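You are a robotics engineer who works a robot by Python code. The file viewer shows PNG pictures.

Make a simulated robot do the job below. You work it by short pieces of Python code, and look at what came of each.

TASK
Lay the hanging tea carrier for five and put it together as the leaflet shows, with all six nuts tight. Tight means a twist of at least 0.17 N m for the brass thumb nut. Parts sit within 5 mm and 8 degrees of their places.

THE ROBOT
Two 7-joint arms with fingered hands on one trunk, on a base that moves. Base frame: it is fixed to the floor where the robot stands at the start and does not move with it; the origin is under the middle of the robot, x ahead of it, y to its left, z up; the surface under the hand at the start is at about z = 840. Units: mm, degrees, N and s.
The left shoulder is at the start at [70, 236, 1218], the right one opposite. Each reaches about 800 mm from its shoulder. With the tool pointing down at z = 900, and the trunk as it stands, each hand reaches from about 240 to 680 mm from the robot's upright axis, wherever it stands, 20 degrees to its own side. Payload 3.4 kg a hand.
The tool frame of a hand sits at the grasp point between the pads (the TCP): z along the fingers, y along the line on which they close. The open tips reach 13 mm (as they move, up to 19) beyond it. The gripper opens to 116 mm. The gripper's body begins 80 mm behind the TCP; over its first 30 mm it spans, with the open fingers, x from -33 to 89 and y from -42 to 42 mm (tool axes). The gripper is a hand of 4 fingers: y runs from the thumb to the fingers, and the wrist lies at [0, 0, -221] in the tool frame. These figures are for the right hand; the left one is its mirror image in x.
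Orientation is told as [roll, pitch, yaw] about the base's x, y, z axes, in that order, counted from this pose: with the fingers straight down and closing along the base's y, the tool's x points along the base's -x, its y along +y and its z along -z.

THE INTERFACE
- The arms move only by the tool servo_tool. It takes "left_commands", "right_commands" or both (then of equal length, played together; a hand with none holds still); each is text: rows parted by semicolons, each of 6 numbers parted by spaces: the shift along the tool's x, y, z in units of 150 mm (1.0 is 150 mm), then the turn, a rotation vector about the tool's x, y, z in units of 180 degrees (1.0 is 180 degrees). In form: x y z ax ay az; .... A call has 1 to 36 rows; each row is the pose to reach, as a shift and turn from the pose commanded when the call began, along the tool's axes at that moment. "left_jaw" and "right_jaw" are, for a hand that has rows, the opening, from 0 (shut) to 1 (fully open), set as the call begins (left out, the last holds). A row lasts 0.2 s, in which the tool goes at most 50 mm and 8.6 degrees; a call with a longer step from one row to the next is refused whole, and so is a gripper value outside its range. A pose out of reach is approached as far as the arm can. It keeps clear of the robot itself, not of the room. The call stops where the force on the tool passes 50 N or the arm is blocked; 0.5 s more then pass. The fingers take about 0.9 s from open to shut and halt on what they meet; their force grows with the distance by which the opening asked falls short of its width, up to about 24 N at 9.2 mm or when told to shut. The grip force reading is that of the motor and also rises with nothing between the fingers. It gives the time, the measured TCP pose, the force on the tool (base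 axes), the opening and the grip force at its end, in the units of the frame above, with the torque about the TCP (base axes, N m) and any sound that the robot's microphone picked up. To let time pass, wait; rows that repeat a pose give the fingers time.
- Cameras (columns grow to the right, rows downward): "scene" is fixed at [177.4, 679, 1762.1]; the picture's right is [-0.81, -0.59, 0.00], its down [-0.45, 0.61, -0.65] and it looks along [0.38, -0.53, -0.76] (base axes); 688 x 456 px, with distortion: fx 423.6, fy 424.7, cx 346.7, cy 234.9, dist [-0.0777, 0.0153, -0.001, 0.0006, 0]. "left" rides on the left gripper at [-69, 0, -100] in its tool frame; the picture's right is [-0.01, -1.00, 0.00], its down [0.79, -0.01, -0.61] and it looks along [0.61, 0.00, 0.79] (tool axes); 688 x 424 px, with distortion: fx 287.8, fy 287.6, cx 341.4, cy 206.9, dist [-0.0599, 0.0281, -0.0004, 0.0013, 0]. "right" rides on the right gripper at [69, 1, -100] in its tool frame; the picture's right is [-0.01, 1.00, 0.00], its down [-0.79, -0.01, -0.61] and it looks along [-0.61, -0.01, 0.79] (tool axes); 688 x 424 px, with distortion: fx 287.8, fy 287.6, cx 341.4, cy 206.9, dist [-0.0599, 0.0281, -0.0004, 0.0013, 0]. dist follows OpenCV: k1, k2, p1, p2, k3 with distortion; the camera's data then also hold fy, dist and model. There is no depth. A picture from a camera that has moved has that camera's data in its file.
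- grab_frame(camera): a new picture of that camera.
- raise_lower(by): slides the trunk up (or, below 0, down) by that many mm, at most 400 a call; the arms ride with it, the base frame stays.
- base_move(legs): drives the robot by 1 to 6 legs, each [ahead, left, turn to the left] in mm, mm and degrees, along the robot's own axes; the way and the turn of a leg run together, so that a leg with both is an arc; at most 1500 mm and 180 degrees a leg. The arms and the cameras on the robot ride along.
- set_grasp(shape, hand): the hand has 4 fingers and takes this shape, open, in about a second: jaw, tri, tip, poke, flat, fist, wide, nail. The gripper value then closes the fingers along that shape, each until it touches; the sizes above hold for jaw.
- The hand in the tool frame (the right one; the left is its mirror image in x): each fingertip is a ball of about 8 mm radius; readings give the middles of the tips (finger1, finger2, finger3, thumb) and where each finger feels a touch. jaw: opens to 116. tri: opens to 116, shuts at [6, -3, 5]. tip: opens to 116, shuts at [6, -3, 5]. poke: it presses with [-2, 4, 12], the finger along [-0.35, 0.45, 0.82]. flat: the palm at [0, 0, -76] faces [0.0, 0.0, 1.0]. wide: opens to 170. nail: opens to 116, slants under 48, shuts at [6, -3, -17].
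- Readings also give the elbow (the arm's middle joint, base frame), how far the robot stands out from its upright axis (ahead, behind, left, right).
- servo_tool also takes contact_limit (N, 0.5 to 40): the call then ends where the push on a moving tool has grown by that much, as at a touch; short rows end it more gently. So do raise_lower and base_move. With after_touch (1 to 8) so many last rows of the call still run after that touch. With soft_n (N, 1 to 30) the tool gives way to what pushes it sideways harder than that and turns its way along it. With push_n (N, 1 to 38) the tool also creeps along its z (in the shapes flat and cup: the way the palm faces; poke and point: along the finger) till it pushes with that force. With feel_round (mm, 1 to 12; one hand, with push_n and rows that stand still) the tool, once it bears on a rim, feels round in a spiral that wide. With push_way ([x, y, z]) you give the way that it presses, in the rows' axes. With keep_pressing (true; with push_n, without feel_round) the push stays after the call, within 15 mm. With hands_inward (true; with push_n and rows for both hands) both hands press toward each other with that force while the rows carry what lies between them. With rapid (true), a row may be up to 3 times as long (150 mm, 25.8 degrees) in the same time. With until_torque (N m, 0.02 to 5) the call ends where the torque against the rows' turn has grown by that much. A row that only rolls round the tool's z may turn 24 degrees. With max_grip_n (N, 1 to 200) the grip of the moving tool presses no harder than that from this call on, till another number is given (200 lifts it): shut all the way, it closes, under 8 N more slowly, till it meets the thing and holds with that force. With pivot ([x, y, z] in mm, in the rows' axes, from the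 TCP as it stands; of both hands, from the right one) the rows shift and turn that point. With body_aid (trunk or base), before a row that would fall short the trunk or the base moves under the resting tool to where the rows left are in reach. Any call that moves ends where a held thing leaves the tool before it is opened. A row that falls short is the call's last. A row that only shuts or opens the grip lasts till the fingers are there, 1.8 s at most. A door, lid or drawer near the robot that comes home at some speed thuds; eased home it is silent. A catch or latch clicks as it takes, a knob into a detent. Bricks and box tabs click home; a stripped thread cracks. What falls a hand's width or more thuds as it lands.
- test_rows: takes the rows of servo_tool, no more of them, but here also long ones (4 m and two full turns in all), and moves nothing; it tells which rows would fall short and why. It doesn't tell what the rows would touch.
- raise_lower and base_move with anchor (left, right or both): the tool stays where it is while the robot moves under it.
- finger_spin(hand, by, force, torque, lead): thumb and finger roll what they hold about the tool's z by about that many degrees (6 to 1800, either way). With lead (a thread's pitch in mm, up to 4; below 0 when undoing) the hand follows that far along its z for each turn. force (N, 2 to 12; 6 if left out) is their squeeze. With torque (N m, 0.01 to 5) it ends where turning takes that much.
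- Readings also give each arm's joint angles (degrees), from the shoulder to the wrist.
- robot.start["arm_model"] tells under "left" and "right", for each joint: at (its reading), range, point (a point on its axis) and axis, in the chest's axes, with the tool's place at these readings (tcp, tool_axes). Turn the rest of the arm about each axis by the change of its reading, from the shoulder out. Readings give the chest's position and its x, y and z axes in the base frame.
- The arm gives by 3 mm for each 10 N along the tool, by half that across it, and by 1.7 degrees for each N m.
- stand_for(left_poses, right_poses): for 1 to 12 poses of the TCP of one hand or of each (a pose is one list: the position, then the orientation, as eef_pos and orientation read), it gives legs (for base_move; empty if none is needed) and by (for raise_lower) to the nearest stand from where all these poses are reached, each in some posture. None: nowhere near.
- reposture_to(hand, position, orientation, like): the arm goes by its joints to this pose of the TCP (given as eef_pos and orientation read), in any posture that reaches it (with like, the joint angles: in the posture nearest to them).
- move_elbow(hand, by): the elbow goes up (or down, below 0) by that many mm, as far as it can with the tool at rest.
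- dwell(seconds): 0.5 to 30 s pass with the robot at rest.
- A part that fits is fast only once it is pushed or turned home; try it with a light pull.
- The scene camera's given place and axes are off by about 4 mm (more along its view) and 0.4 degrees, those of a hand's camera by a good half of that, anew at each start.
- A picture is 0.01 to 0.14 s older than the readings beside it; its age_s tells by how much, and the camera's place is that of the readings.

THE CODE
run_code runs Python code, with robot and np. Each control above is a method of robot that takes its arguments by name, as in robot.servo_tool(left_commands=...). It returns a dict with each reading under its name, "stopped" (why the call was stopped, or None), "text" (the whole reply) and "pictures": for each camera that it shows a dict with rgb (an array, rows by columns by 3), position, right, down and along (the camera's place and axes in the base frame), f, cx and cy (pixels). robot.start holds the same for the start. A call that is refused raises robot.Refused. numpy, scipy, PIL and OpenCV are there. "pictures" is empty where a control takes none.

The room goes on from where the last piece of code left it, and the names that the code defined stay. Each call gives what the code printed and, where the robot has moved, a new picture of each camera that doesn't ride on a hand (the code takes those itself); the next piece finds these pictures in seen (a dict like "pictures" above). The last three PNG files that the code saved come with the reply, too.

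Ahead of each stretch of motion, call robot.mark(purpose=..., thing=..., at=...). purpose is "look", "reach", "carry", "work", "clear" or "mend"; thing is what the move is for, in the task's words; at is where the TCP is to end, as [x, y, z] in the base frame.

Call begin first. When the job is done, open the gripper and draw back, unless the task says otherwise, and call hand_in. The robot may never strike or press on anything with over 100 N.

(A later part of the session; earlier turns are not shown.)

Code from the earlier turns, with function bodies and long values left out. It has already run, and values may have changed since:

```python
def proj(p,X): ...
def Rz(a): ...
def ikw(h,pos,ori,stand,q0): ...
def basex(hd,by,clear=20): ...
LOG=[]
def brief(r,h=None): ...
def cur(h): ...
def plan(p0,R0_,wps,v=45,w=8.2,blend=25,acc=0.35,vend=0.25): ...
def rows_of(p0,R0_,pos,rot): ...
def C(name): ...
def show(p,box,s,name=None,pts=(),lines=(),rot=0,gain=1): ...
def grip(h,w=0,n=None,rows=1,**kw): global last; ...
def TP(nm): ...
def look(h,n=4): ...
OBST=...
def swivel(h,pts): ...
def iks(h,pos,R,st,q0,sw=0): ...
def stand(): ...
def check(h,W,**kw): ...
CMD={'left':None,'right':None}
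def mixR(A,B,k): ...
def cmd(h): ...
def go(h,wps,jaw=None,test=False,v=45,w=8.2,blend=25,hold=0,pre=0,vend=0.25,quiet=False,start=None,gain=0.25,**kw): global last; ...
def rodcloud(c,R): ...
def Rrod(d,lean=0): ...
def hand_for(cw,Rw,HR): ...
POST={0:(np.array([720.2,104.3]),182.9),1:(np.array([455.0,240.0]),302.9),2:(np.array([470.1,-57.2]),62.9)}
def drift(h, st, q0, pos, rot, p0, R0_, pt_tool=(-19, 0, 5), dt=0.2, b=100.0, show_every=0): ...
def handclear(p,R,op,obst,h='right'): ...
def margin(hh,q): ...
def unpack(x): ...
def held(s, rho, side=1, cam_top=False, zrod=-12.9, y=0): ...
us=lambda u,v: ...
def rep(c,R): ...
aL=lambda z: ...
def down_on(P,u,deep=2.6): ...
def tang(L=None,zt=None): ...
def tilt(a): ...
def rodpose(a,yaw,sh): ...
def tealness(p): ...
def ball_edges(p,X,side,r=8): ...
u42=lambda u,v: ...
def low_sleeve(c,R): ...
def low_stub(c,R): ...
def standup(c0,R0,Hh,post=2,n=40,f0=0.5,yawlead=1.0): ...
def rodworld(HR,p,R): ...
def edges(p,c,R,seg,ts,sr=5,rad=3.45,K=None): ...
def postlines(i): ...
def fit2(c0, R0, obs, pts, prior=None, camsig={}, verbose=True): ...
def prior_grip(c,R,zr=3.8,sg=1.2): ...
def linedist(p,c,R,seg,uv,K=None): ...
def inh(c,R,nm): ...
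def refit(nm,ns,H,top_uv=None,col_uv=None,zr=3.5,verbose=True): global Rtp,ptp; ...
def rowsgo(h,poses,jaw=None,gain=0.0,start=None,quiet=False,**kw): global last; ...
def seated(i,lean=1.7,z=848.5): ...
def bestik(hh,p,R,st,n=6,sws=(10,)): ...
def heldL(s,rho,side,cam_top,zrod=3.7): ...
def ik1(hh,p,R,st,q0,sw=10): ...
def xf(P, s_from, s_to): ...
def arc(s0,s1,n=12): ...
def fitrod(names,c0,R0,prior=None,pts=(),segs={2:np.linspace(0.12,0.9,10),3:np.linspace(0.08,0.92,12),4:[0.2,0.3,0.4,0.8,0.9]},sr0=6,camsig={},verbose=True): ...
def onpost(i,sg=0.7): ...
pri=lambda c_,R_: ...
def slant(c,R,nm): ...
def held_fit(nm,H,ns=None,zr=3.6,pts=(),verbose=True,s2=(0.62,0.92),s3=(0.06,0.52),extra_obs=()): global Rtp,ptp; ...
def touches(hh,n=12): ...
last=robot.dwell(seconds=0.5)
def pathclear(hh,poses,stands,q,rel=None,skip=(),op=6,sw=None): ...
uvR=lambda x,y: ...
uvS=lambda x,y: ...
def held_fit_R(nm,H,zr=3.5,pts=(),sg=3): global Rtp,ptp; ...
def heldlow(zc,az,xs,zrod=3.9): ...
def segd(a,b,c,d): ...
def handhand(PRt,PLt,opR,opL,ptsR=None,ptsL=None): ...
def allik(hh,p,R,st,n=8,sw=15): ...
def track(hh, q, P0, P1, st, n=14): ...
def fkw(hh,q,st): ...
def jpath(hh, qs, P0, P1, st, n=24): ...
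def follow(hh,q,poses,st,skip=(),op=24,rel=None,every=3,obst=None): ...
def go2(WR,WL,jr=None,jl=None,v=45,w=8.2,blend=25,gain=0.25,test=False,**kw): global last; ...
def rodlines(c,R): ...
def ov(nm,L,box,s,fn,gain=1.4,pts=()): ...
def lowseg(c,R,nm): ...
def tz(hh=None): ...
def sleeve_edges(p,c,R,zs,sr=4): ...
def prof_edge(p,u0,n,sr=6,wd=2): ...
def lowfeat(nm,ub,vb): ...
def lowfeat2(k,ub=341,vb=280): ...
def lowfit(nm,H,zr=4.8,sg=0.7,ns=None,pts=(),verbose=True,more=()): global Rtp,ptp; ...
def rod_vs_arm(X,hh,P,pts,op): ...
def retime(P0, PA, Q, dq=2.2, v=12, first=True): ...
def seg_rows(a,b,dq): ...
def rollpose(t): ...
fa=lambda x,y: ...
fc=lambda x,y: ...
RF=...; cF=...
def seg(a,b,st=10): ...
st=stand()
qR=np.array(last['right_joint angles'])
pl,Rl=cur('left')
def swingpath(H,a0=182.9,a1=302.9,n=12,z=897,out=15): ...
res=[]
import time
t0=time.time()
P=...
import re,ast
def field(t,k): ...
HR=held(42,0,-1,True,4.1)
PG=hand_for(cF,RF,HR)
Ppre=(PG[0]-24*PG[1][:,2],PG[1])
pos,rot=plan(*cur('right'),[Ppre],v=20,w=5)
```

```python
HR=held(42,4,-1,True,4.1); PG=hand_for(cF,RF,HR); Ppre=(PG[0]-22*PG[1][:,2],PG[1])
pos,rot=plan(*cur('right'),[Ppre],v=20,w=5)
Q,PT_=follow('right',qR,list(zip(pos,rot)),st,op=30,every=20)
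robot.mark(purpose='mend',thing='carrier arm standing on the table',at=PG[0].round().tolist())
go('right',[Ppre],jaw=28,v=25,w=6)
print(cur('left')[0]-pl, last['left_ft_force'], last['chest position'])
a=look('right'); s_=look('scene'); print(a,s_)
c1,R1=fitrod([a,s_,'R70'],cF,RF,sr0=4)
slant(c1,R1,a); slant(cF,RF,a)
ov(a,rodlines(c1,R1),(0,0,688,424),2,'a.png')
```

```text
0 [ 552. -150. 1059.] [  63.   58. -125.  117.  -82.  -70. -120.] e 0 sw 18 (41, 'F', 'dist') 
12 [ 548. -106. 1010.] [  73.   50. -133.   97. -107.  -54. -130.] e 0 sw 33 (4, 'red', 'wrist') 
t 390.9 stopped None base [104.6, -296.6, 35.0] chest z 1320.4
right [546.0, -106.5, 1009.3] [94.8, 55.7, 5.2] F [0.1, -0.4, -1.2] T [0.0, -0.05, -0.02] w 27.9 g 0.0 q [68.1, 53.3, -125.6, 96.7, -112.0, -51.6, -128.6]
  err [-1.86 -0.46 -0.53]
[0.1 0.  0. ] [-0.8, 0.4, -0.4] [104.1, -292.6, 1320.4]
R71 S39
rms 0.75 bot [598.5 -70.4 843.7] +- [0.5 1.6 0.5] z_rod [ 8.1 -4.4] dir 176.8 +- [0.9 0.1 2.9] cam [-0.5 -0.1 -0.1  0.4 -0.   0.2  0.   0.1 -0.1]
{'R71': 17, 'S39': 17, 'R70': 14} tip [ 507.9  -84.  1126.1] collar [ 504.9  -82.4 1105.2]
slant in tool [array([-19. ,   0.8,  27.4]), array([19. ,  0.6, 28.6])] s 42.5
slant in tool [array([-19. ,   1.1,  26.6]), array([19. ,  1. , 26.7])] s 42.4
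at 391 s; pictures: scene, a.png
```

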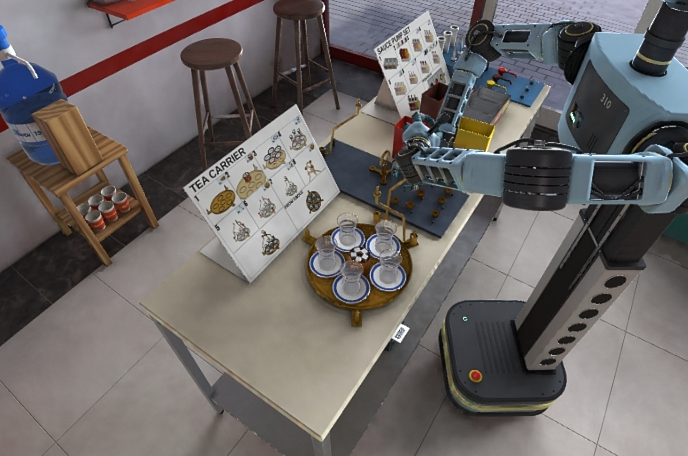

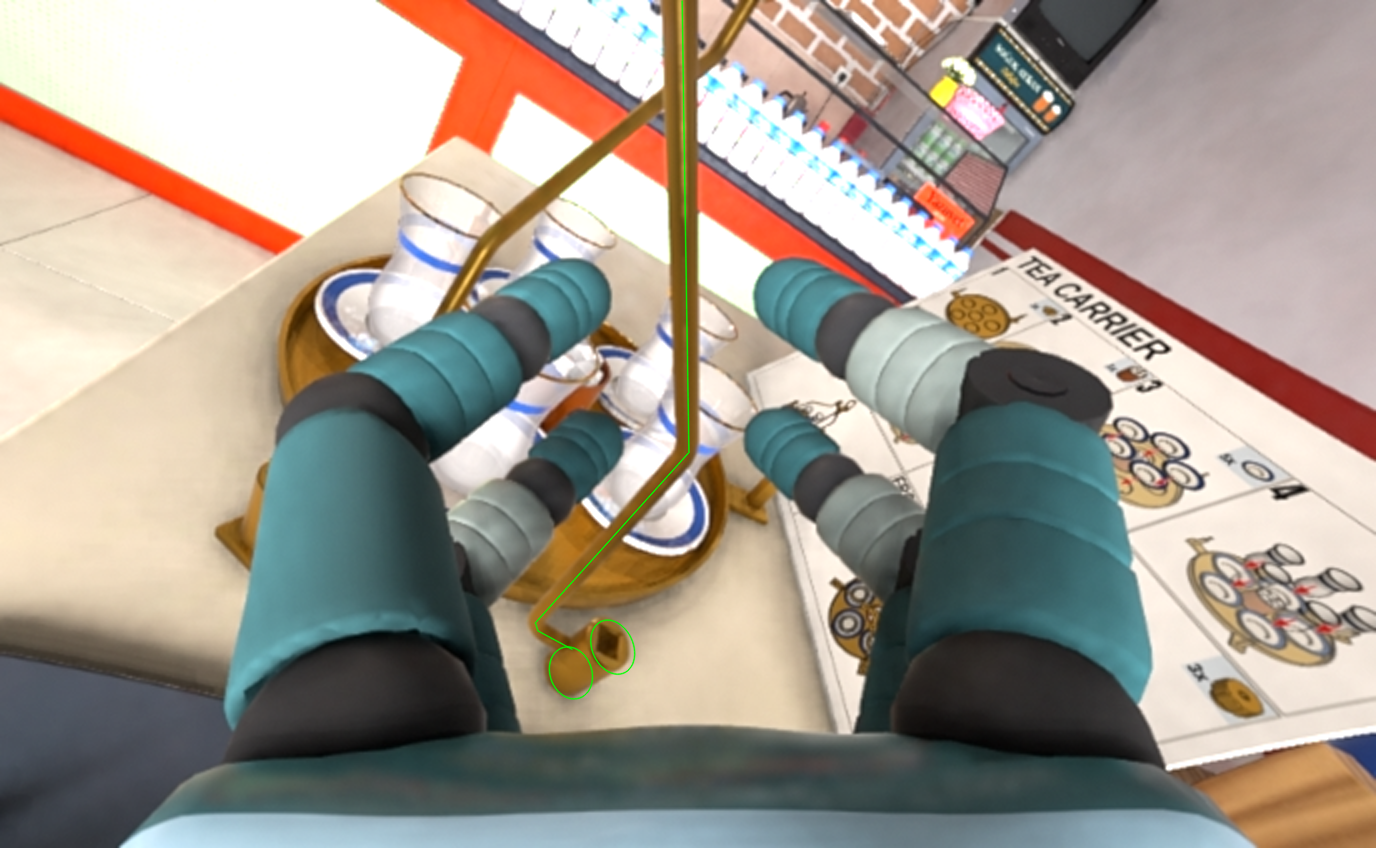

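```python
show(C('R71'),(255,280,335,360),14,'a.png',gain=1.5)
for e in edges(C('R71'),c1,R1,3,np.linspace(0.05,0.95,16),sr=3): print(round(e[1],2),round(e[4],3),round(e[5]),((e[2]+e[3])/2).round(1))
ov('S39',rodlines(c1,R1),(360,160,430,235),16,'c.png')
```

```text
0.05 0.986 77 [343.  217.4]
0.11 0.976 104 [342.8 206.8]
0.17 0.973 76 [342.8 195.7]
0.23 1.023 95 [342.4 183.9]
0.29 0.95 54 [342.5 171.5]
0.35 0.981 77 [342.2 158.3]
0.41 0.966 59 [341.8 144.4]
0.47 0.972 124 [341.6 129.6]
0.53 0.988 140 [341.3 113.9]
0.59 0.964 93 [340.9  97.3]
0.65 0.946 29 [340.4  79.6]
0.71 0.939 56 [340.5  60.7]
0.77 1.0 141 [339.9  40.5]
0.83 1.061 64 [340.1  18.9]
at 391 s; pictures: a.png, c.png
```

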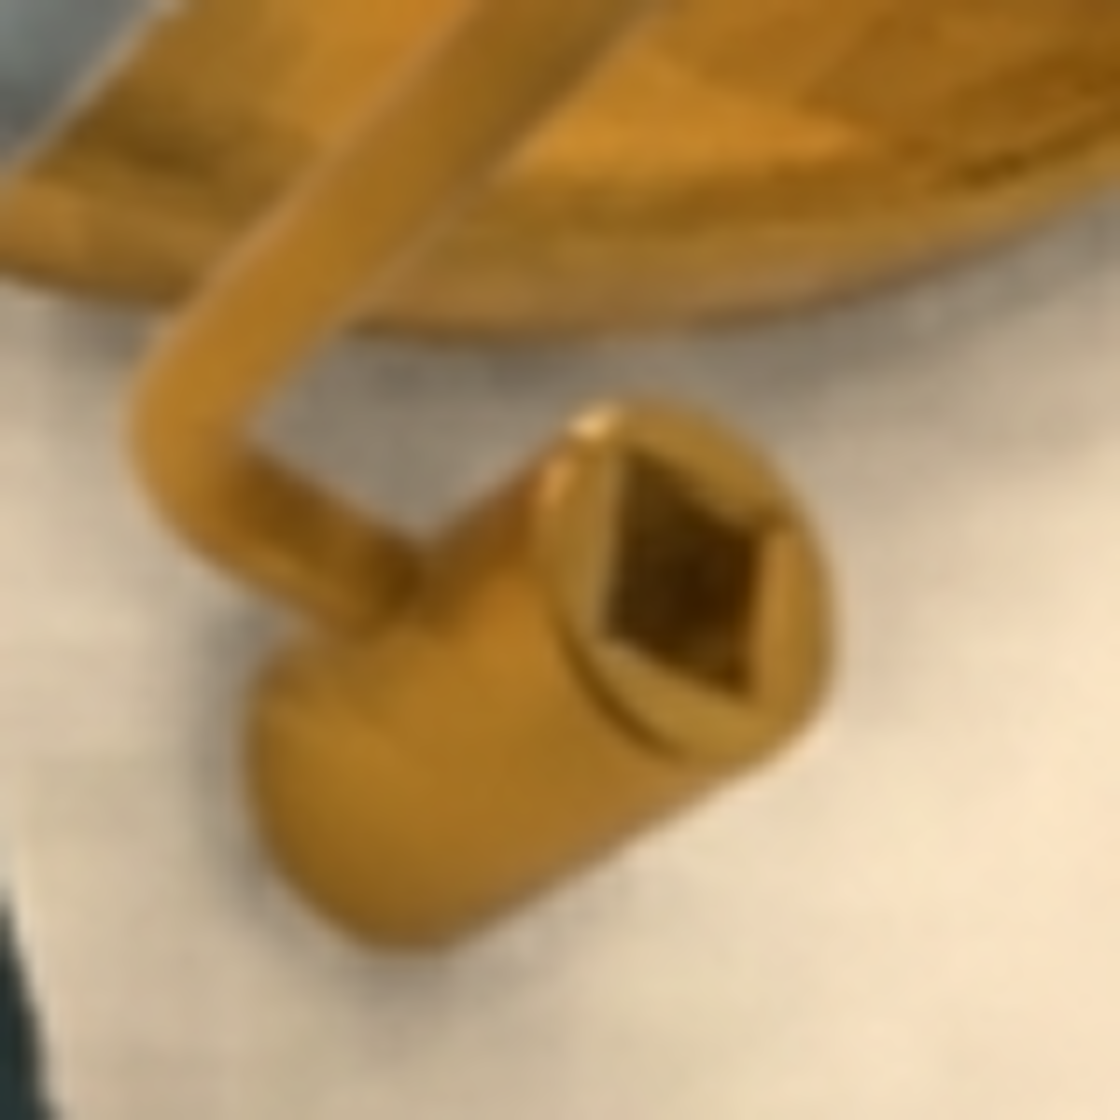

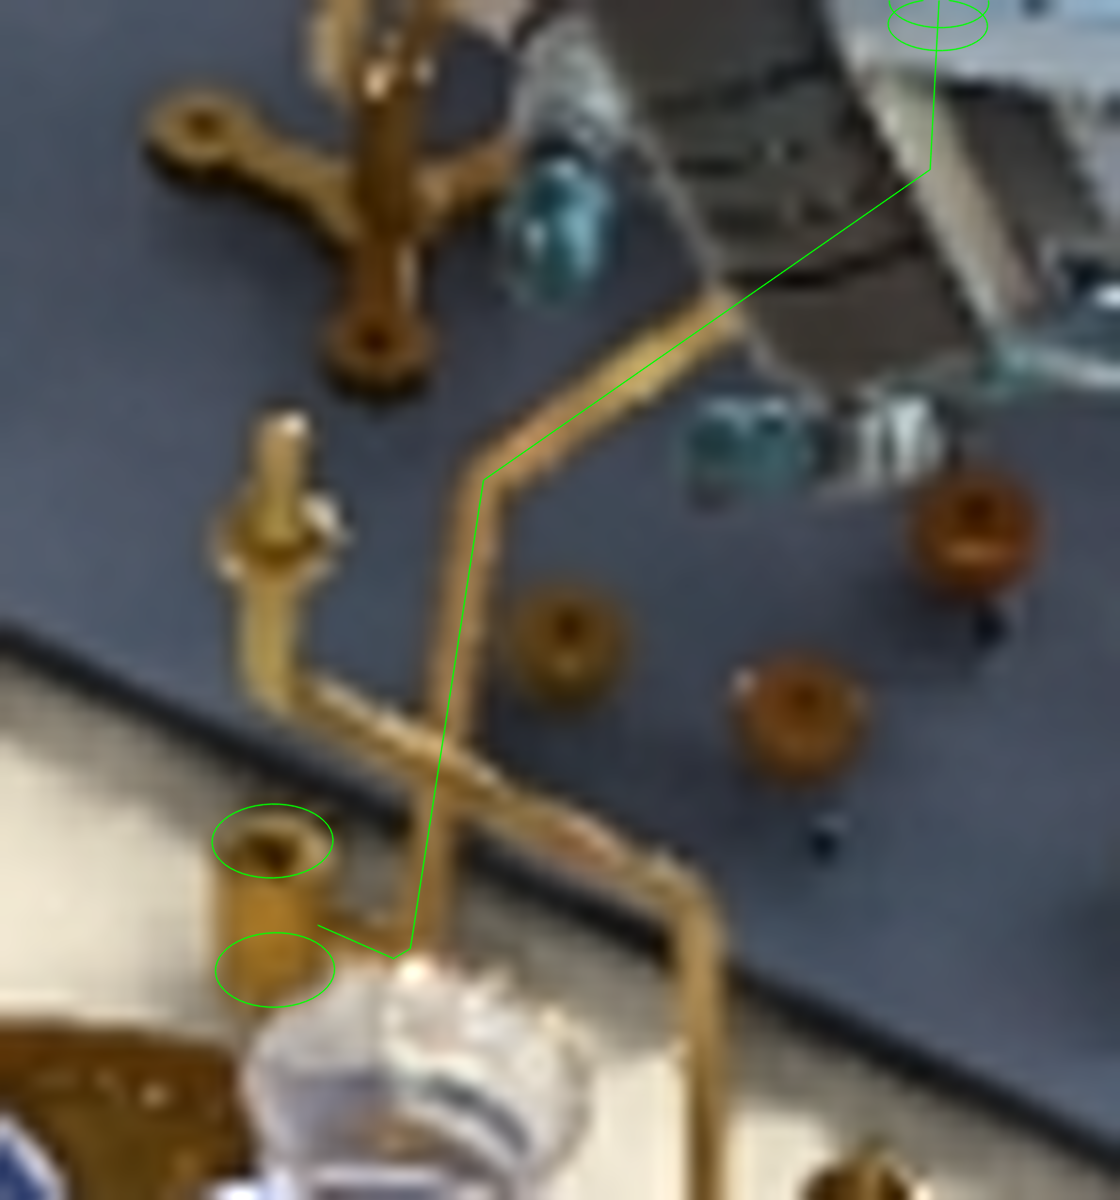

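```python
fb=lambda x,y:np.array([255+(x+.5)/14-.5,280+(y+.5)/14-.5])
ptsF=[('R70','top',fa(1122,1185),.4),('S39','top',fc(270,850),.2),('R71','top',fb(688,575),.4),('R70','col',fa(88,172),1.5)]
ontable=lambda c,R:[(c[2]-842.2-11*np.hypot(R[0,2],R[1,2]))/0.7]
for names in (['R71','S39','R70'],['R71','R70'],['R71','S39']):
    c2,R2=fitrod(names,c1,R1,prior=ontable,pts=[p for p in ptsF if p[0] in names],sr0=3); slant(c2,R2,'R71')
c2,R2=fitrod(['R71','S39','R70'],c1,R1,prior=ontable,pts=ptsF,sr0=3,verbose=False)
ov('R70',rodlines(c2,R2),(170,80,430,360),5,'a.png')
```

```text
rms 0.92 bot [597.7 -68.9 843.6] +- [0.5 0.8 0.5] z_rod [ 8.5 -4. ] dir 180.2 +- [0.8 0.2 2.1] cam [-0.4  0.1 -0.3  0.4  0.1  0.4 -0.  -0.1  0.1]
{'R71': 17, 'S39': 19, 'R70': 13} tip [ 508.6  -88.2 1126.2] collar [ 505.4  -86.7 1105.2]
slant in tool [array([-19. ,   0.9,  26.4]), array([19. ,  0.8, 26.2])] s 42.5
rms 1.04 bot [597.9 -68.7 843.8] +- [0.9 1.2 0.5] z_rod [ 8.4 -4.3] dir 179.9 +- [1.1 0.2 3.3] cam [-0.5 -0.1 -0.2  0.5  0.1  0.4]
{'R71': 17, 'R70': 13} tip [ 508.4  -88.5 1126.2] collar [ 505.3  -86.9 1105.3]
slant in tool [array([-19. ,   0.9,  26.3]), array([19. ,  0.8, 26.1])] s 42.4
rms 0.83 bot [597.6 -68.8 843.5] +- [0.5 0.8 0.6] z_rod [ 8.4 -3.9] dir 180.5 +- [1.  0.2 2.4] cam [ 0.2  0.1  0.2 -0.2 -0.1  0. ]
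{'R71': 17, 'S39': 18} tip [ 508.2  -88.  1126. ] collar [ 505.1  -86.6 1105. ]
slant in tool [array([-19. ,   0.5,  26.5]), array([19. ,  0.5, 26.3])] s 42.5
at 391 s; pictures: a.png
```

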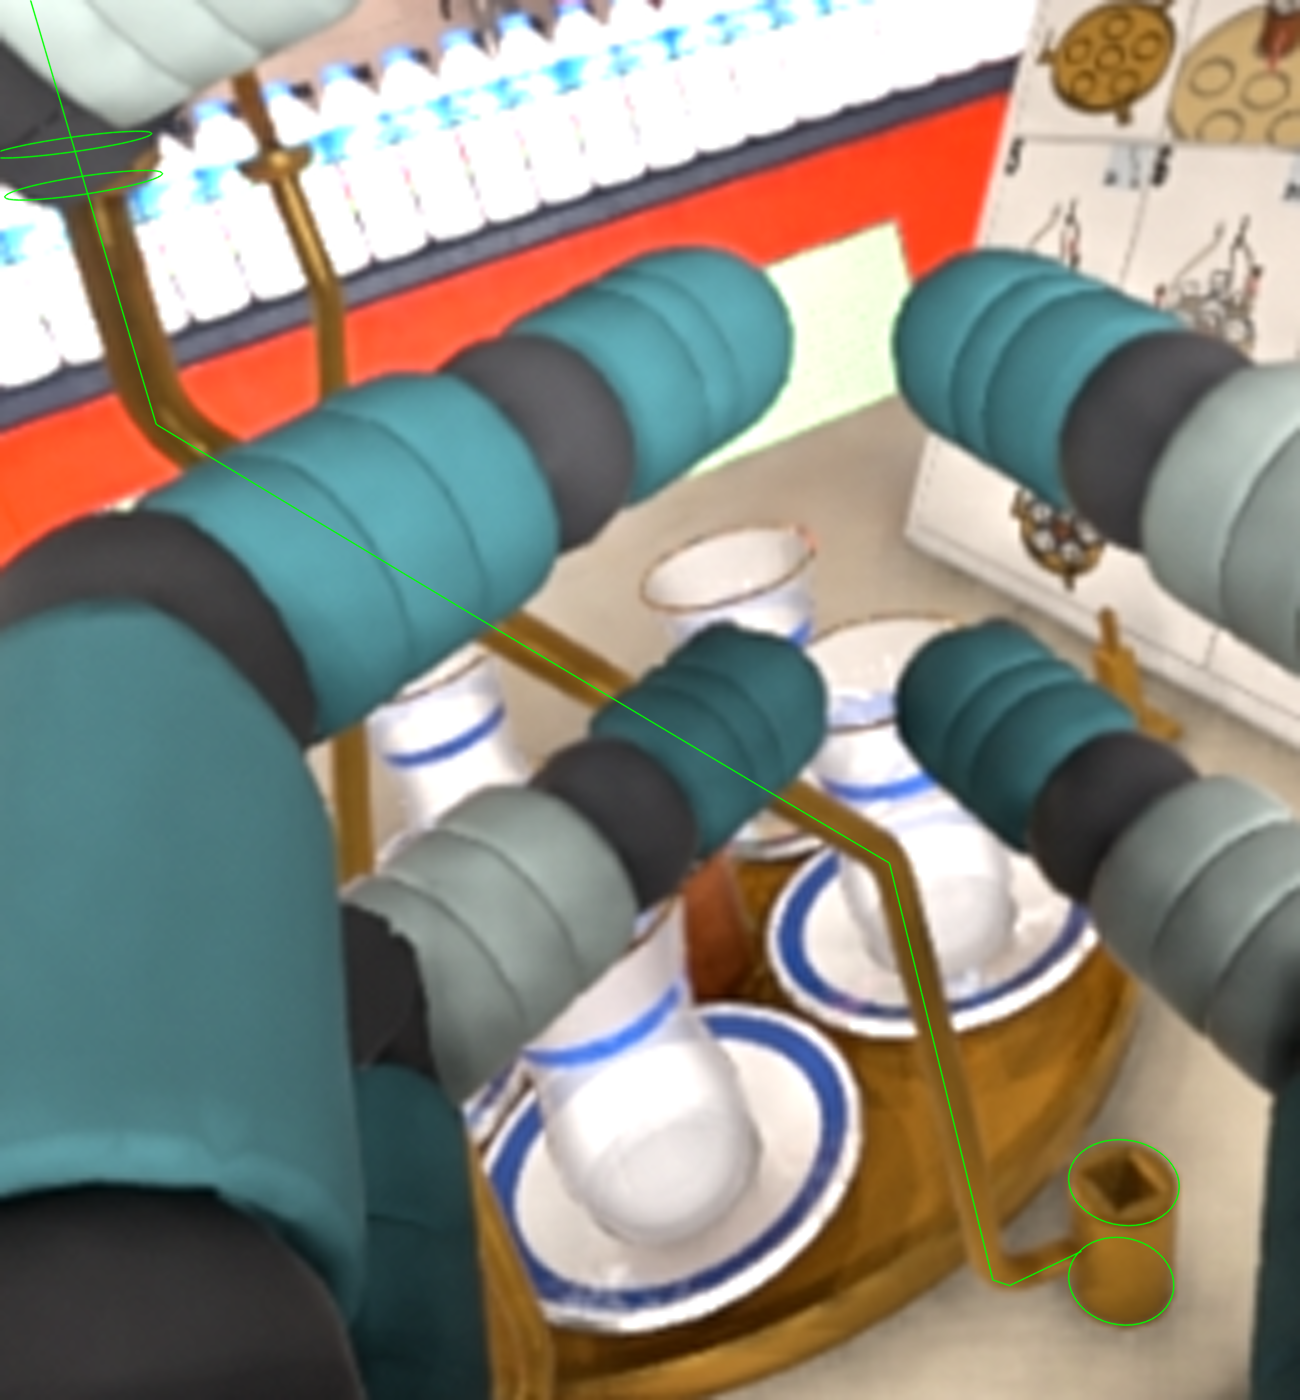

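```python
cF,RF=c2,R2
pr,Rr=cur('right'); tgt=pr+Rr@[0,0.6,22.8]
CMD['right']=(cmd('right')[0],cmd('right')[1])
off=cmd('right')[0]-pr; print(off)
go('right',[(tgt+0.3*off,Rr)],jaw=20,v=8,vend=0.2)
print('err in tool',Rr.T@(cur('right')[0]-tgt))
a=look('right'); s_=look('scene'); print(a,s_)
c3,R3=fitrod([a,'R71',s_,'R70'],cF,RF,prior=ontable,pts=ptsF[:1]+[(s_,)+ptsF[1][1:]]+ptsF[2:],sr0=3); slant(c3,R3,a); slant(cF,RF,a)
E=edges(C(a),c3,R3,3,np.r_[0.04,0.07,0.1,np.linspace(0.25,0.33,4),np.linspace(0.55,0.8,8)],sr=3); print([(round(e[1],2),round(e[4],3),round(e[5])) for e in E])
ov(a,rodlines(c3,R3),(170,0,520,380),3,'a.png')
```

```text
[1.4  0.35 0.4 ]
t 392.5 stopped None base [104.6, -296.6, 35.0] chest z 1320.4
right [546.8, -84.7, 1010.8] [94.5, 55.6, 5.0] F [-0.1, -0.4, 0.2] T [-0.02, -0.01, -0.02] w 18.2 g 0.1 q [67.5, 50.1, -123.6, 95.1, -109.8, -49.7, -129.5]
  err [ 0.37 -1.07 -0.03]
err in tool [-0.32  0.71 -0.98]
R72 S40
rms 1.11 bot [598.3 -68.8 843.9] +- [0.5 0.7 0.4] z_rod [ 8.3 -4.3] dir 179.5 +- [0.7 0.1 1.9] cam [-0.2 -0.  -0.2  0.7  0.   0.6 -0.9  0.  -0.4  0.3  0.   0.1]
{'R72': 16, 'R71': 17, 'S40': 20, 'R70': 14} tip [ 508.6  -87.6 1126.3] collar [ 505.5  -86.1 1105.4]
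slant in tool [array([-19. ,  -0.1,   3.8]), array([19. , -0.1,  3.8])] s 42.8
slant in tool [array([-19. ,  -0.5,   3.5]), array([19. , -0.4,  3.3])] s 42.8
[(np.float64(0.04), np.float64(1.045), 60), (np.float64(0.07), np.float64(0.963), 71), (np.float64(0.1), np.float64(0.976), 79), (np.float64(0.25), np.float64(0.991), 88), (np.float64(0.28), np.float64(0.996), 92), (np.float64(0.3), np.float64(1.019), 107), (np.float64(0.33), np.float64(0.978), 71), (np.float64(0.55), np.float64(0.974), 127), (np.float64(0.59), np.float64(0.978), 123), (np.float64(0.62), np.float64(0.971), 88), (np.float64(0.66), np.float64(0.968), 66), (np.float64(0.69), np.float64(0.929), 25), (np.float64(0.73), np.float64(0.959), 51), (np.float64(0.76), np.float64(1.01), 66), (np.float64(0.8), np.float64(0.933), 27)]
at 392 s; pictures: scene, a.png
```

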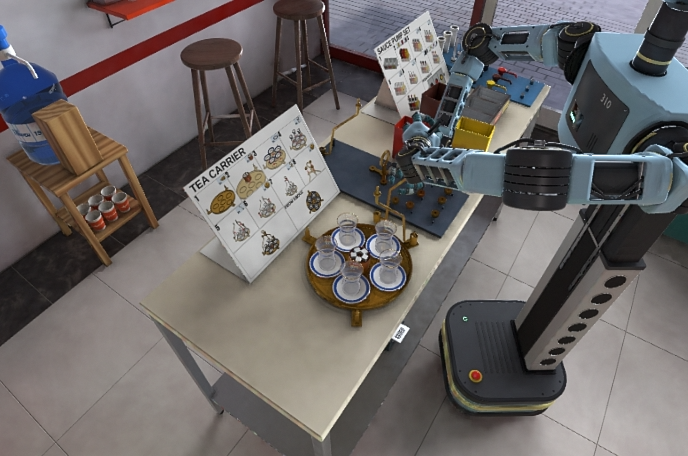

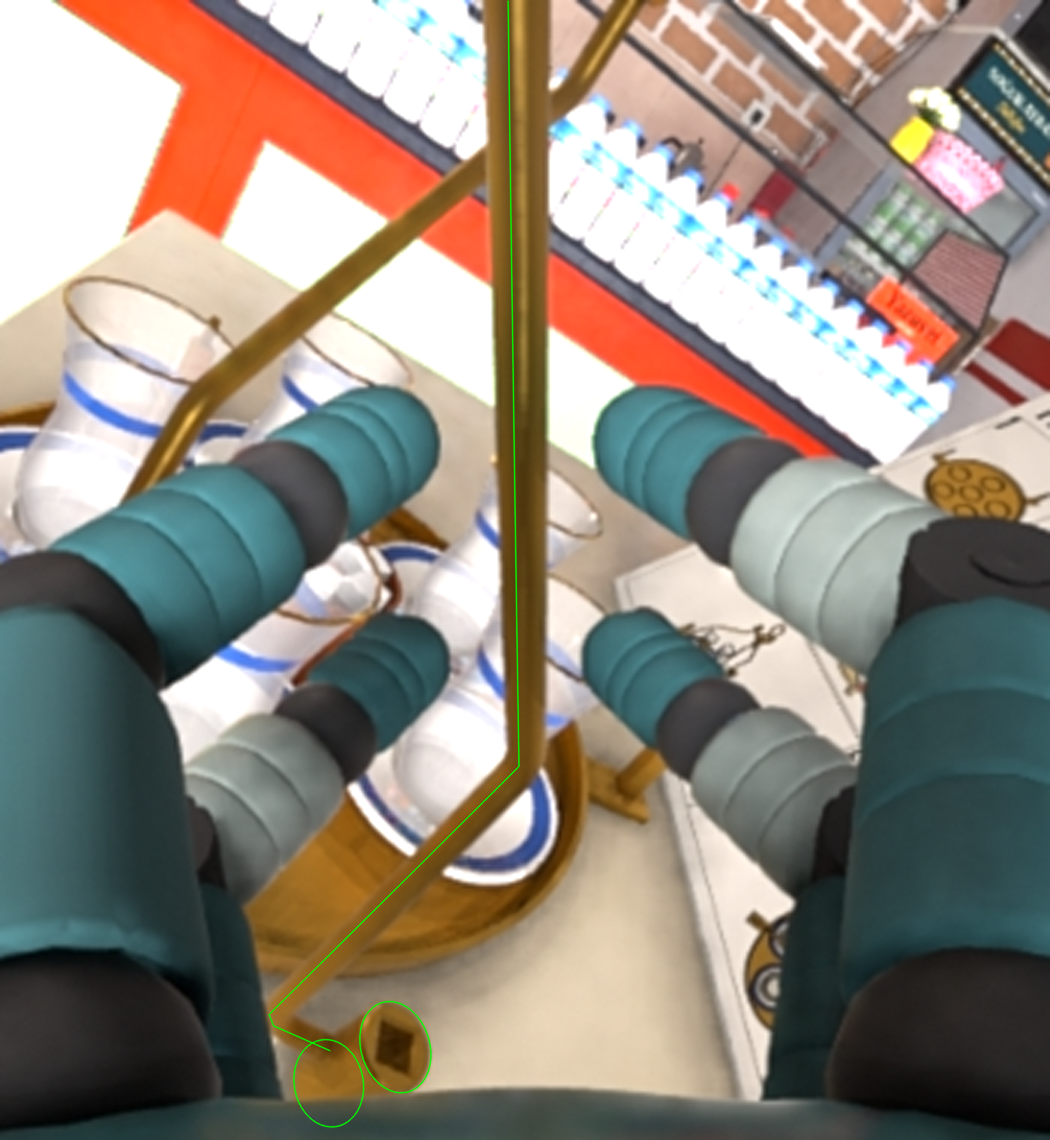

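```python
grip('right',0,8,rows=1); tz('right'); print(last['left_ft_force'],last['right_ft_force'])
```

```text
t 393.7 stopped None base [104.6, -296.6, 35.0] chest z 1320.4
right [547.1, -84.5, 1011.0] [94.4, 55.5, 5.0] F [1.8, 0.8, 1.2] T [0.01, -0.03, -0.03] w 0.3 g 8.2 q [67.5, 50.0, -123.5, 95.1, -109.8, -49.7, -129.6]
  tips [[18.8, 10.3, 4.9], [-19.5, 8.1, 4.8], [-19.6, -8.6, 4.5], [18.8, -9.1, 4.6]] {'right_touch': [[19.1, 3.5, 4.8], [-19.4, 3.8, 5.2], [-19.2, -2.4, 3.2], [18.2, -2.6, 4.5]]}
right touch z at -x [5.2, 3.2] at +x [4.8, 4.5] mean 4.42 w 0.3 g 8.2
[-0.4, -0.2, -0.1] [1.8, 0.8, 1.2]
at 394 s; pictures: scene
```

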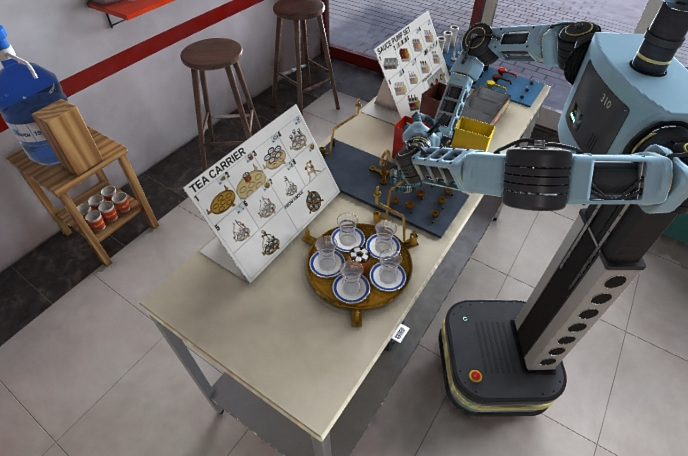

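```python
a=look('right'); print(a)
HL=heldL(42,0,1,True,4.0)
def swingpath(H,a0=182.9,a1=302.9,n=12,z=897,out=15):
    cen=np.array([548.3,95.9]); P=[]
    for t in np.linspace(0,1,n+1):
        a=a0+(a1-a0)*t; r=172+out*np.sin(np.pi*t)
        c=np.r_[cen-r*np.array([np.cos(np.radians(a)),np.sin(np.radians(a))]),z]; P.append(hand_for(c,Rrod(a,0),H))
    return P
PB=[hand_for(*seated(0,0,849.5),HL)]+swingpath(HL,n=8)+[hand_for(*seated(1,0,849.5),HL)]
res=[]; t0=time.time()
for hd in (-30,-15,0):
  for by in (-100,-30,40,110):
    for bx in (-30,20,70):
      for cz in (1250,1320,1390):
        s_=(bx,by,hd,cz)
        for sw in (15,):
            q,e,pts=iks('left',*PB[0],s_,np.array([50,40,-65,40,-10,85,105.]),sw)
            if e>2: continue
            Qs=[q]; m=margin('left',q).min(); dm=999
            for P in PB[1:]:
                q,e,pts=ikw('left',*P,s_,q); Qs.append(q); m=min(m,margin('left',q).min() if e<2 else -1)
                dm=min(dm,np.hypot(pts[5][0]-bx,pts[5][1]-by),np.hypot(pts[3][0]-bx,pts[3][1]-by))
                if m<0: break
            if m>5: res.append((round(m),round(dm),s_,sw,round(abs(np.diff(Qs,axis=0)).max(1).sum()),Qs[0].round().tolist(),Qs[-1].round().tolist(),round(swivel('left',pts))))
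print(time.time()-t0)
for r in sorted(res,key=lambda r:-min(r[0],(r[1]-230)/4))[:15]: print(r)
```

```text
R73
14.2337327003479
(14, 277, (20, 110, -15, 1320), 15, 227, [57.0, 24.0, -96.0, 21.0, 16.0, 78.0, 102.0], [3.0, 9.0, -53.0, 93.0, 99.0, 100.0, -40.0], -78)
(9, 236, (70, 40, 0, 1250), 15, 243, [70.0, 29.0, -104.0, 47.0, 15.0, 71.0, 106.0], [4.0, 16.0, -63.0, 113.0, 100.0, 98.0, -53.0], -75)
(12, 233, (70, 110, -15, 1390), 15, 210, [48.0, 19.0, -95.0, 14.0, 17.0, 82.0, 94.0], [-6.0, 3.0, -49.0, 81.0, 89.0, 97.0, -27.0], -95)
at 394 s; pictures: none, as the robot has not moved
```

```python
res=[]; t0=time.time()
for hd in (-30,-15,0):
  for by in (-100,-30,40,110,180):
    for bx in (-30,20,70):
      for cz in (1200,1260,1320,1390):
        s_=(bx,by,hd,cz)
        q,e,pts=ikw('left',*PB[0],s_,np.array([50,40,-65,40,-10,85,105.]))
        if e>2: continue
        for sw in (0,20,40,60):
            q0,e,pts=iks('left',*PB[0],s_,q,sw)
            if e>2: continue
            sw0=swivel('left',pts); qq=q0
            Qs=[qq]; m=margin('left',qq).min(); dm=999
            for P in PB[1:]:
                qq,e,pts=ikw('left',*P,s_,qq); Qs.append(qq); m=min(m,margin('left',qq).min() if e<2 else -1)
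                dm=min(dm,np.hypot(pts[5][0]-bx,pts[5][1]-by),np.hypot(pts[3][0]-bx,pts[3][1]-by))
                if m<0: break
            if m>5: res.append((round(m),round(dm),s_,round(sw0),round(abs(np.diff(Qs,axis=0)).max(1).sum()),Qs[0].round().astype(int).tolist(),Qs[-1].round().astype(int).tolist(),round(swivel('left',pts)),pts[3].round().astype(int).tolist()))
print(time.time()-t0)
for r in sorted(res,key=lambda r:-min(r[0],(r[1]-200)/4))[:25]: print(r)
```

```text
84.14229679107666
(15, 277, (20, 110, -30, 1320), 0, 200, [29, 54, -54, 55, -2, 67, 103], [-13, 12, -35, 104, 93, 100, -40], -87, [186, 332, 1051])
(11, 319, (-30, 110, -30, 1320), 0, 224, [48, 37, -67, 16, -1, 85, 105], [-2, 19, -39, 100, 104, 103, -39], -69, [196, 335, 1056])
(10, 285, (-30, 180, -30, 1260), 0, 243, [51, 49, -71, 50, 3, 62, 109], [6, 9, -40, 99, 99, 104, -51], -77, [205, 342, 991])
(14, 237, (70, 40, -15, 1320), 0, 201, [42, 47, -69, 53, -4, 71, 104], [-17, 15, -43, 109, 89, 93, -39], -92, [155, 315, 1057])
(9, 233, (70, 110, -15, 1390), 20, 207, [49, 19, -100, 14, 22, 82, 94], [0, 7, -58, 81, 98, 104, -27], -84, [215, 325, 1116])
(8, 259, (20, 180, -30, 1260), 0, 218, [40, 58, -64, 71, 4, 52, 105], [-1, 6, -43, 104, 91, 106, -52], -85, [219, 346, 986])
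(8, 287, (20, 40, -15, 1260), -1, 221, [53, 45, -73, 47, -4, 73, 111], [1, 26, -51, 116, 106, 103, -49], -66, [196, 339, 1005])
(8, 251, (70, -30, 0, 1260), 0, 249, [60, 30, -83, 35, -5, 83, 112], [-15, 18, -43, 120, 95, 79, -50], -85, [94, 274, 998])
(6, 251, (70, -30, -15, 1320), 0, 197, [38, 49, -62, 45, -9, 82, 105], [-10, 39, -54, 116, 107, 107, -31], -59, [219, 334, 1094])
(6, 236, (70, 40, 0, 1260), 20, 231, [70, 27, -109, 43, 20, 73, 104], [14, 20, -72, 111, 108, 107, -49], -63, [214, 346, 1005])
(11, 210, (70, 110, -30, 1320), 1, 190, [14, 60, -44, 73, -2, 59, 99], [-28, -3, -28, 107, 75, 89, -37], -115, [146, 307, 1067])
at 394 s; pictures: none, as the robot has not moved
```

```python
SB=(20,110,-30,1320); st=stand(); qL=np.array(last['left_joint angles']); qR=np.array(last['right_joint angles'])
cF,RF=c3,R3; OBST['F']=rodcloud(cF,RF); pl,Rl=cur('left'); print(Rl.round(2))
for d in ([0,0,1],[-.5,0,.85],[-.4,.4,.8],[0,.5,.85],[-.7,.5,.5]):
    print(d,[handclear(pl+np.array(d)*k,Rl,0,{'F':OBST['F']},'left')[0][0] for k in (0,5,10,20,40,60)])
WL=xf((PB[0][0]+[-90,50,210],PB[0][1]),SB,st); print(WL[0],WL[1][:,2])
W=[(pl+[-15,15,55],Rl),WL]
pos,rot=plan(pl,Rl,W,v=40,w=8,blend=20)
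Q,_=follow('left',qL,list(zip(pos,rot)),st,op=24,every=2)
check('left',W,v=40,w=8,blend=20)
```

```text
[[ 0.43  0.83  0.36]
 [ 0.38  0.2  -0.9 ]
 [-0.82  0.52 -0.23]]
[0, 0, 1] [-1, 1, 5, 14, 31, 49]
[-0.5, 0, 0.85] [-1, 3, 7, 16, 35, 53]
[-0.4, 0.4, 0.8] [-1, 2, 5, 12, 25, 39]
[0, 0.5, 0.85] [-1, 0, 3, 7, 18, 29]
[-0.7, 0.5, 0.5] [-1, 2, 6, 13, 27, 38]
[ 290.51  207.42 1217.99] [ 0.93 -0.38  0.  ]
0 [ 540. -165. 1156.] [ 102.   16. -127.   87.   33.   42.  114.] e 0 sw 33 (8, 'F', 'prox') 
2 [ 516. -134. 1199.] [ 110.   25. -128.   97.   33.   40.  115.] e 0 sw 33 (46, 'F', 'prox') 
4 [ 474.  -71. 1203.] [ 113.   42. -132.  109.   32.   37.  109.] e 0 sw 28 (55, 'F', 'dist') 
6 [ 432.   -8. 1206.] [ 119.   58. -139.  117.   28.   36.  107.] e 0 sw 25 (112, 'F', 'dist') 
8 [ 391.   55. 1210.] [ 127.   76. -147.  120.   16.   38.  112.] e 0 sw 17 (141, 'P2', 'dist') 
10 [ 349.  119. 1213.] [ 131.   96. -147.  119.   -4.   42.  126.] e 0 sw 4 (190, 'P2', 'dist') 
12 [ 308.  181. 1217.] [ 130.  109. -140.  114.  -12.   49.  131.] e 0 sw -5 (247, 'P2', 'dist') 
14 [ 291.  207. 1218.] [ 129.  112. -138.  111.  -13.   51.  131.] e 0 sw -7 (274, 'P2', 'dist')
at 394 s; pictures: scene
```

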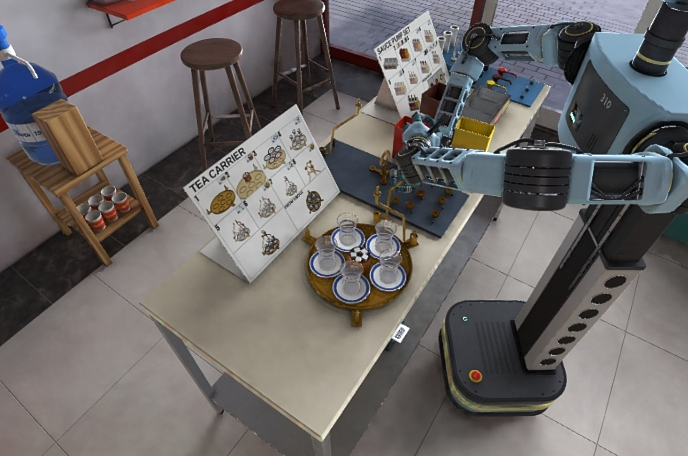

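```python
WL=xf((PB[0][0]+[-20,40,200],PB[0][1]),SB,st); print(WL[0])
W=[(pl+[-25,8,55],Rl),WL]
pos,rot=plan(pl,Rl,W,v=40,w=8,blend=20)
Q,_=follow('left',qL,list(zip(pos,rot)),st,op=24,every=4)
check('left',W,v=40,w=8,blend=20)
robot.mark(purpose='clear',thing='carrier arm (its tip leaned on the left hand)',at=WL[0].round().tolist())
go('left',W,v=40,w=8,blend=20); tz('right'); brief(last,'right')
a=look('right'); s_=look('scene'); print(a,s_)
c4,R4=fitrod([a,s_],cF,RF,prior=ontable,pts=[(s_,)+ptsF[1][1:]],sr0=4); slant(c4,R4,a)
ov(s_,rodlines(c4,R4),(350,130,450,240),10,'c.png')
```

```text
[ 329.16  266.63 1207.99]
0 [ 538. -166. 1155.] [ 102.   16. -127.   88.   33.   41.  113.] e 0 sw 32 (10, 'F', 'prox') 
4 [ 479.  -72. 1200.] [ 113.   40. -132.  107.   32.   38.  110.] e 0 sw 29 (50, 'F', 'dist') 
8 [ 418.   66. 1203.] [ 121.   66. -144.  111.   24.   43.  108.] e 0 sw 24 (117, 'P2', 'dist') 
12 [ 357.  204. 1207.] [ 126.   86. -147.  101.   13.   51.  113.] e 0 sw 15 (218, 'P2', 'dist') 
15 [ 329.  267. 1208.] [ 126.   89. -147.   93.   14.   56.  112.] e 0 sw 14 (277, 'P2', 'dist') 
t 398.3 stopped None base [104.6, -296.6, 35.0] chest z 1316.8
left [327.4, 267.0, 1207.7] [90.3, -47.3, -112.4] F [-0.7, -0.2, 0.4] T [-0.01, 0.02, 0.0] w 0.5 g 7.4 q [102.1, 89.5, -121.1, 94.4, 12.9, 54.8, 113.5]
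  err [-1.76  0.37 -0.29]
right touch z at -x [5.0, 4.0] at +x [3.6, 3.1] mean 3.92 w 0.3 g 8.1
t 398.3 stopped None base [104.6, -296.6, 35.0] chest z 1316.8
right [546.3, -83.1, 1010.0] [94.4, 55.4, 4.9] F [0.4, 0.4, 0.1] T [-0.01, -0.09, 0.02] w 0.3 g 8.1 q [68.0, 50.4, -123.5, 95.7, -109.8, -49.3, -129.6]
R74 S41
rms 0.88 bot [598.6 -69.8 843.6] +- [0.7 0.9 0.5] z_rod [ 8.  -2.9] dir 181.3 +- [0.7 0.1 1.9] cam [-0.5  0.1 -0.1  0.5 -0.1  0.3]
{'R74': 15, 'S41': 21} tip [ 506.9  -86.  1125.6] collar [ 504.   -84.9 1104.6]
slant in tool [array([-19. ,  -0.2,   3.5]), array([19. , -0.3,  3.4])] s 42.4
at 398 s; pictures: scene, c.png
```

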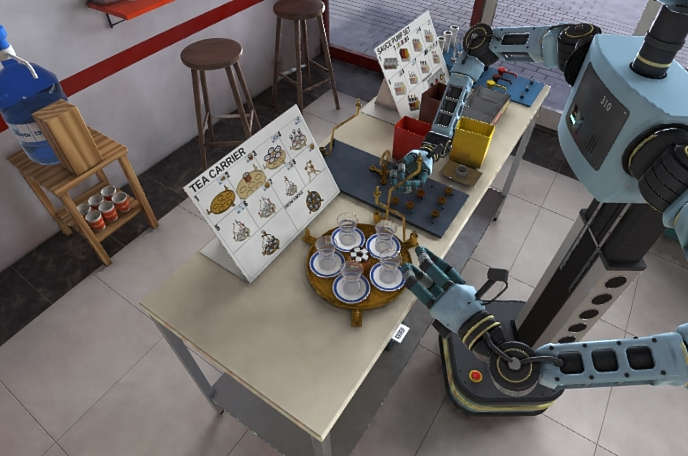

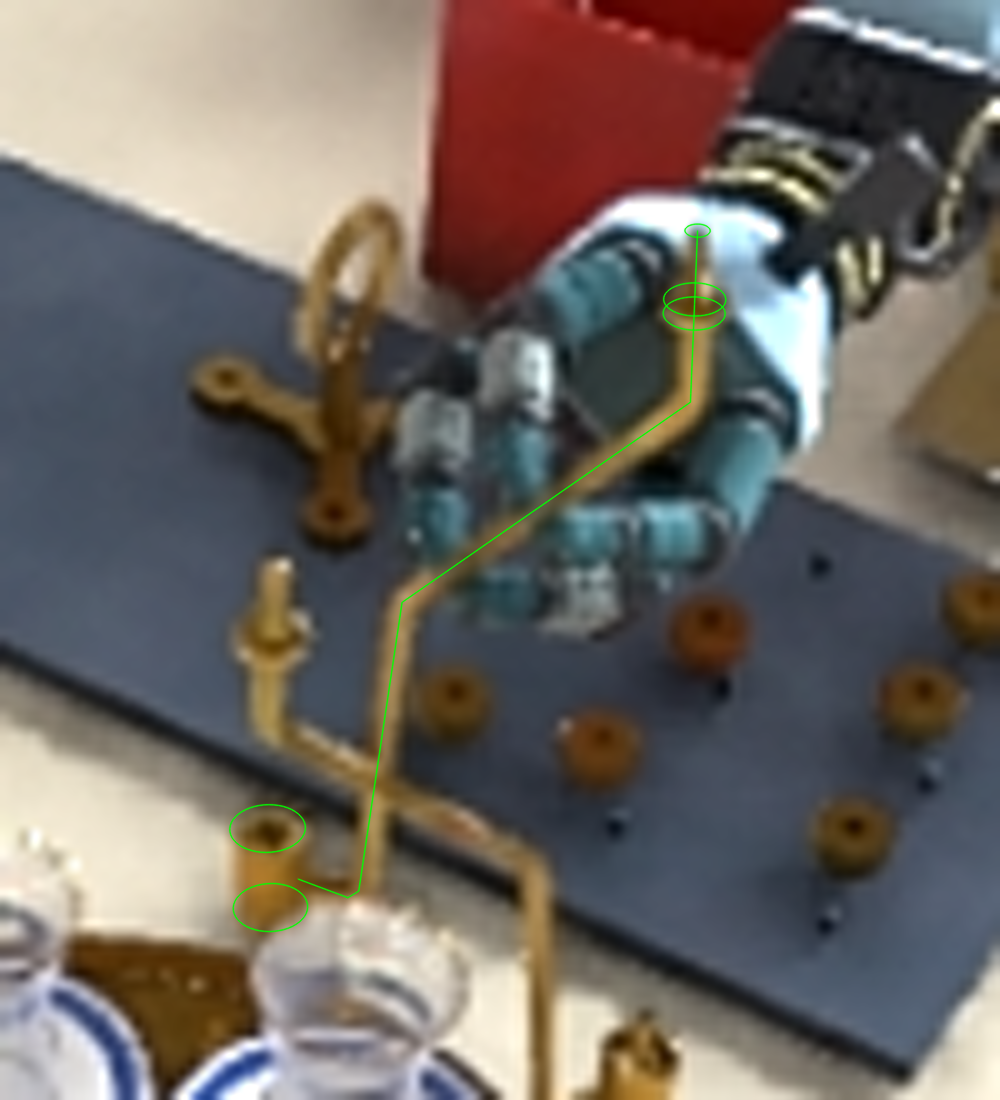

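```python
st=stand(); qR=np.array(last['right_joint angles']); HR=inh(c4,R4,'R74'); pr,Rr=cur('right')
relR=(rodcloud(c4,R4)-pr)@Rr
(x0,y0),d0=POST[0]
RW=[(c4+[2,0,22],mixR(R4,Rrod(d0,0),.1)),(np.array([660,-48,893.]),mixR(R4,Rrod(d0,0),.7)),(np.array([716,10,899.]),Rrod(d0,0)),(np.array([x0,y0,897.]),Rrod(d0,0))]
W=[hand_for(c,R,HR) for c,R in RW]
pos,rot=plan(*cmd('right'),W,v=14,w=2,blend=25); print(len(pos))
Q,_=follow('right',qR,list(zip(pos,rot)),st,skip=('F',),op=6,rel=relR,every=3)
print(abs(np.diff(Q,axis=0)).max(1).round(1))
Pend=hand_for(*seated(0,0,849.5),HR); print(ikw('right',*Pend,st,Q[-1])[:2])
p_,r_=plan(*cur('right'),W+[Pend],v=20,w=3); print(robot.test_rows(right_commands=rows_of(*cur('right'),p_,r_))['text'])
D,_=drift('right',st,qR,pos,rot,*cur('right')); print(D[-1])
```

```text
20
0 [ 547.  -83. 1016.] [  68.   50. -123.   96. -109.  -48. -130.] e 0 sw 24 (16, 'red', 'wrist') (63, 'g1')
3 [ 566.  -71. 1042.] [  74.   51. -123.   97. -110.  -44. -128.] e 0 sw 23 (27, 'red', 'wrist') (68, 'g2')
6 [ 598.  -49. 1054.] [  77.   48. -123.   91. -113.  -42. -122.] e 0 sw 24 (47, 'red', 'wrist') (59, 'g2')
9 [ 624.  -18. 1057.] [  78.   41. -123.   81. -114.  -43. -116.] e 0 sw 26 (59, 'hub', 'wrist') (42, 'g2')
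12 [ 642.   18. 1057.] [  78.   33. -123.   70. -115.  -43. -111.] e 0 sw 27 (59, 'rod2', 'wrist') (35, 'g2')
15 [ 644.   59. 1056.] [  77.   24. -122.   60. -114.  -43. -107.] e 0 sw 27 (64, 'g2', 'prox') (33, 'g2')
18 [ 646.   94. 1056.] [  75.   16. -123.   49. -115.  -43. -102.] e 0 sw 28 (64, 'P2', 'prox') (39, 'leaf1')
19 [ 646.   97. 1056.] [  75.   15. -123.   48. -115.  -43. -101.] e 0 sw 28 (64, 'P2', 'prox') (38, 'leaf1')
[1.  1.6 2.1 1.8 1.9 2.  2.6 3.1 3.3 3.5 3.7 3.7 3.3 3.1 3.3 3.6 4.  4.3 3.  1.3]
(array([  65.48,    5.32, -125.48,   26.52, -117.75,  -50.87,  -94.49]), np.float64(0.20403495441896638))
every row is in reach
right fingertips at the last pose, as now bent (base frame): [[640.0, 101.0, 1028.0], [665.0, 103.0, 1000.0], [652.0, 101.0, 988.0], [627.0, 101.0, 1017.0]]
[-0.75 -0.22 -0.09]
at 398 s; pictures: scene
```

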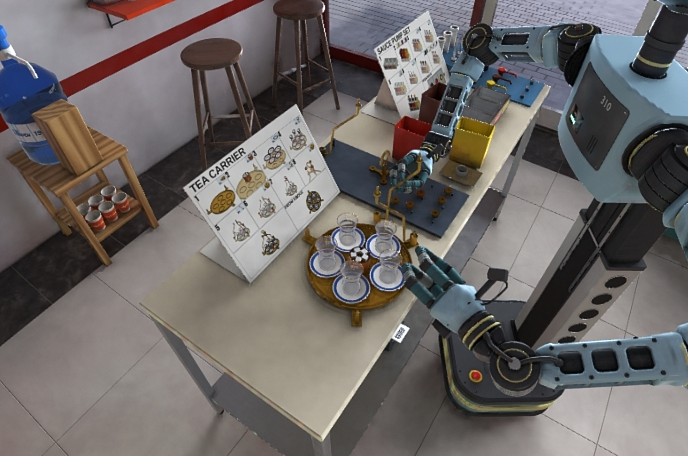

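```python
rows=retime(cmd('right'),list(zip(pos,rot)),Q,dq=2.6,v=12); print(len(rows))
robot.mark(purpose='carry',thing='carrier arm to the far post',at=rows[-1][0].round().tolist())
k=9
rowsgo('right',rows[:]); tz('right')
a=look('right'); s_=look('scene'); print(a,s_)
c5,R5=rodworld(HR,*TP(a))
ov(a,rodlines(c5,R5)+postlines(0),(150,0,500,424),3,'a.png')
u=proj(C(s_),np.array([x0,y0,900.])); print(u)
ov(s_,rodlines(c5,R5)+postlines(0),(u[0]-15,u[1]-30,u[0]+30,u[1]+22),20,'c.png')
```

```text
26
t 404.7 stopped None base [104.6, -296.6, 35.0] chest z 1321.7
right [645.4, 98.3, 1053.7] [89.2, 47.2, 2.6] F [-0.2, -0.9, -1.6] T [-0.03, 0.04, -0.03] w 0.3 g 8.0 q [73.9, 16.3, -120.8, 47.7, -117.5, -43.5, -101.3]
  err [-0.28  1.22 -1.91]
right touch z at -x [4.6, 4.2] at +x [3.8, 4.4] mean 4.25 w 0.3 g 8.0
R75 S42
[306.12 224.44]
at 405 s; pictures: scene, a.png, c.png
```

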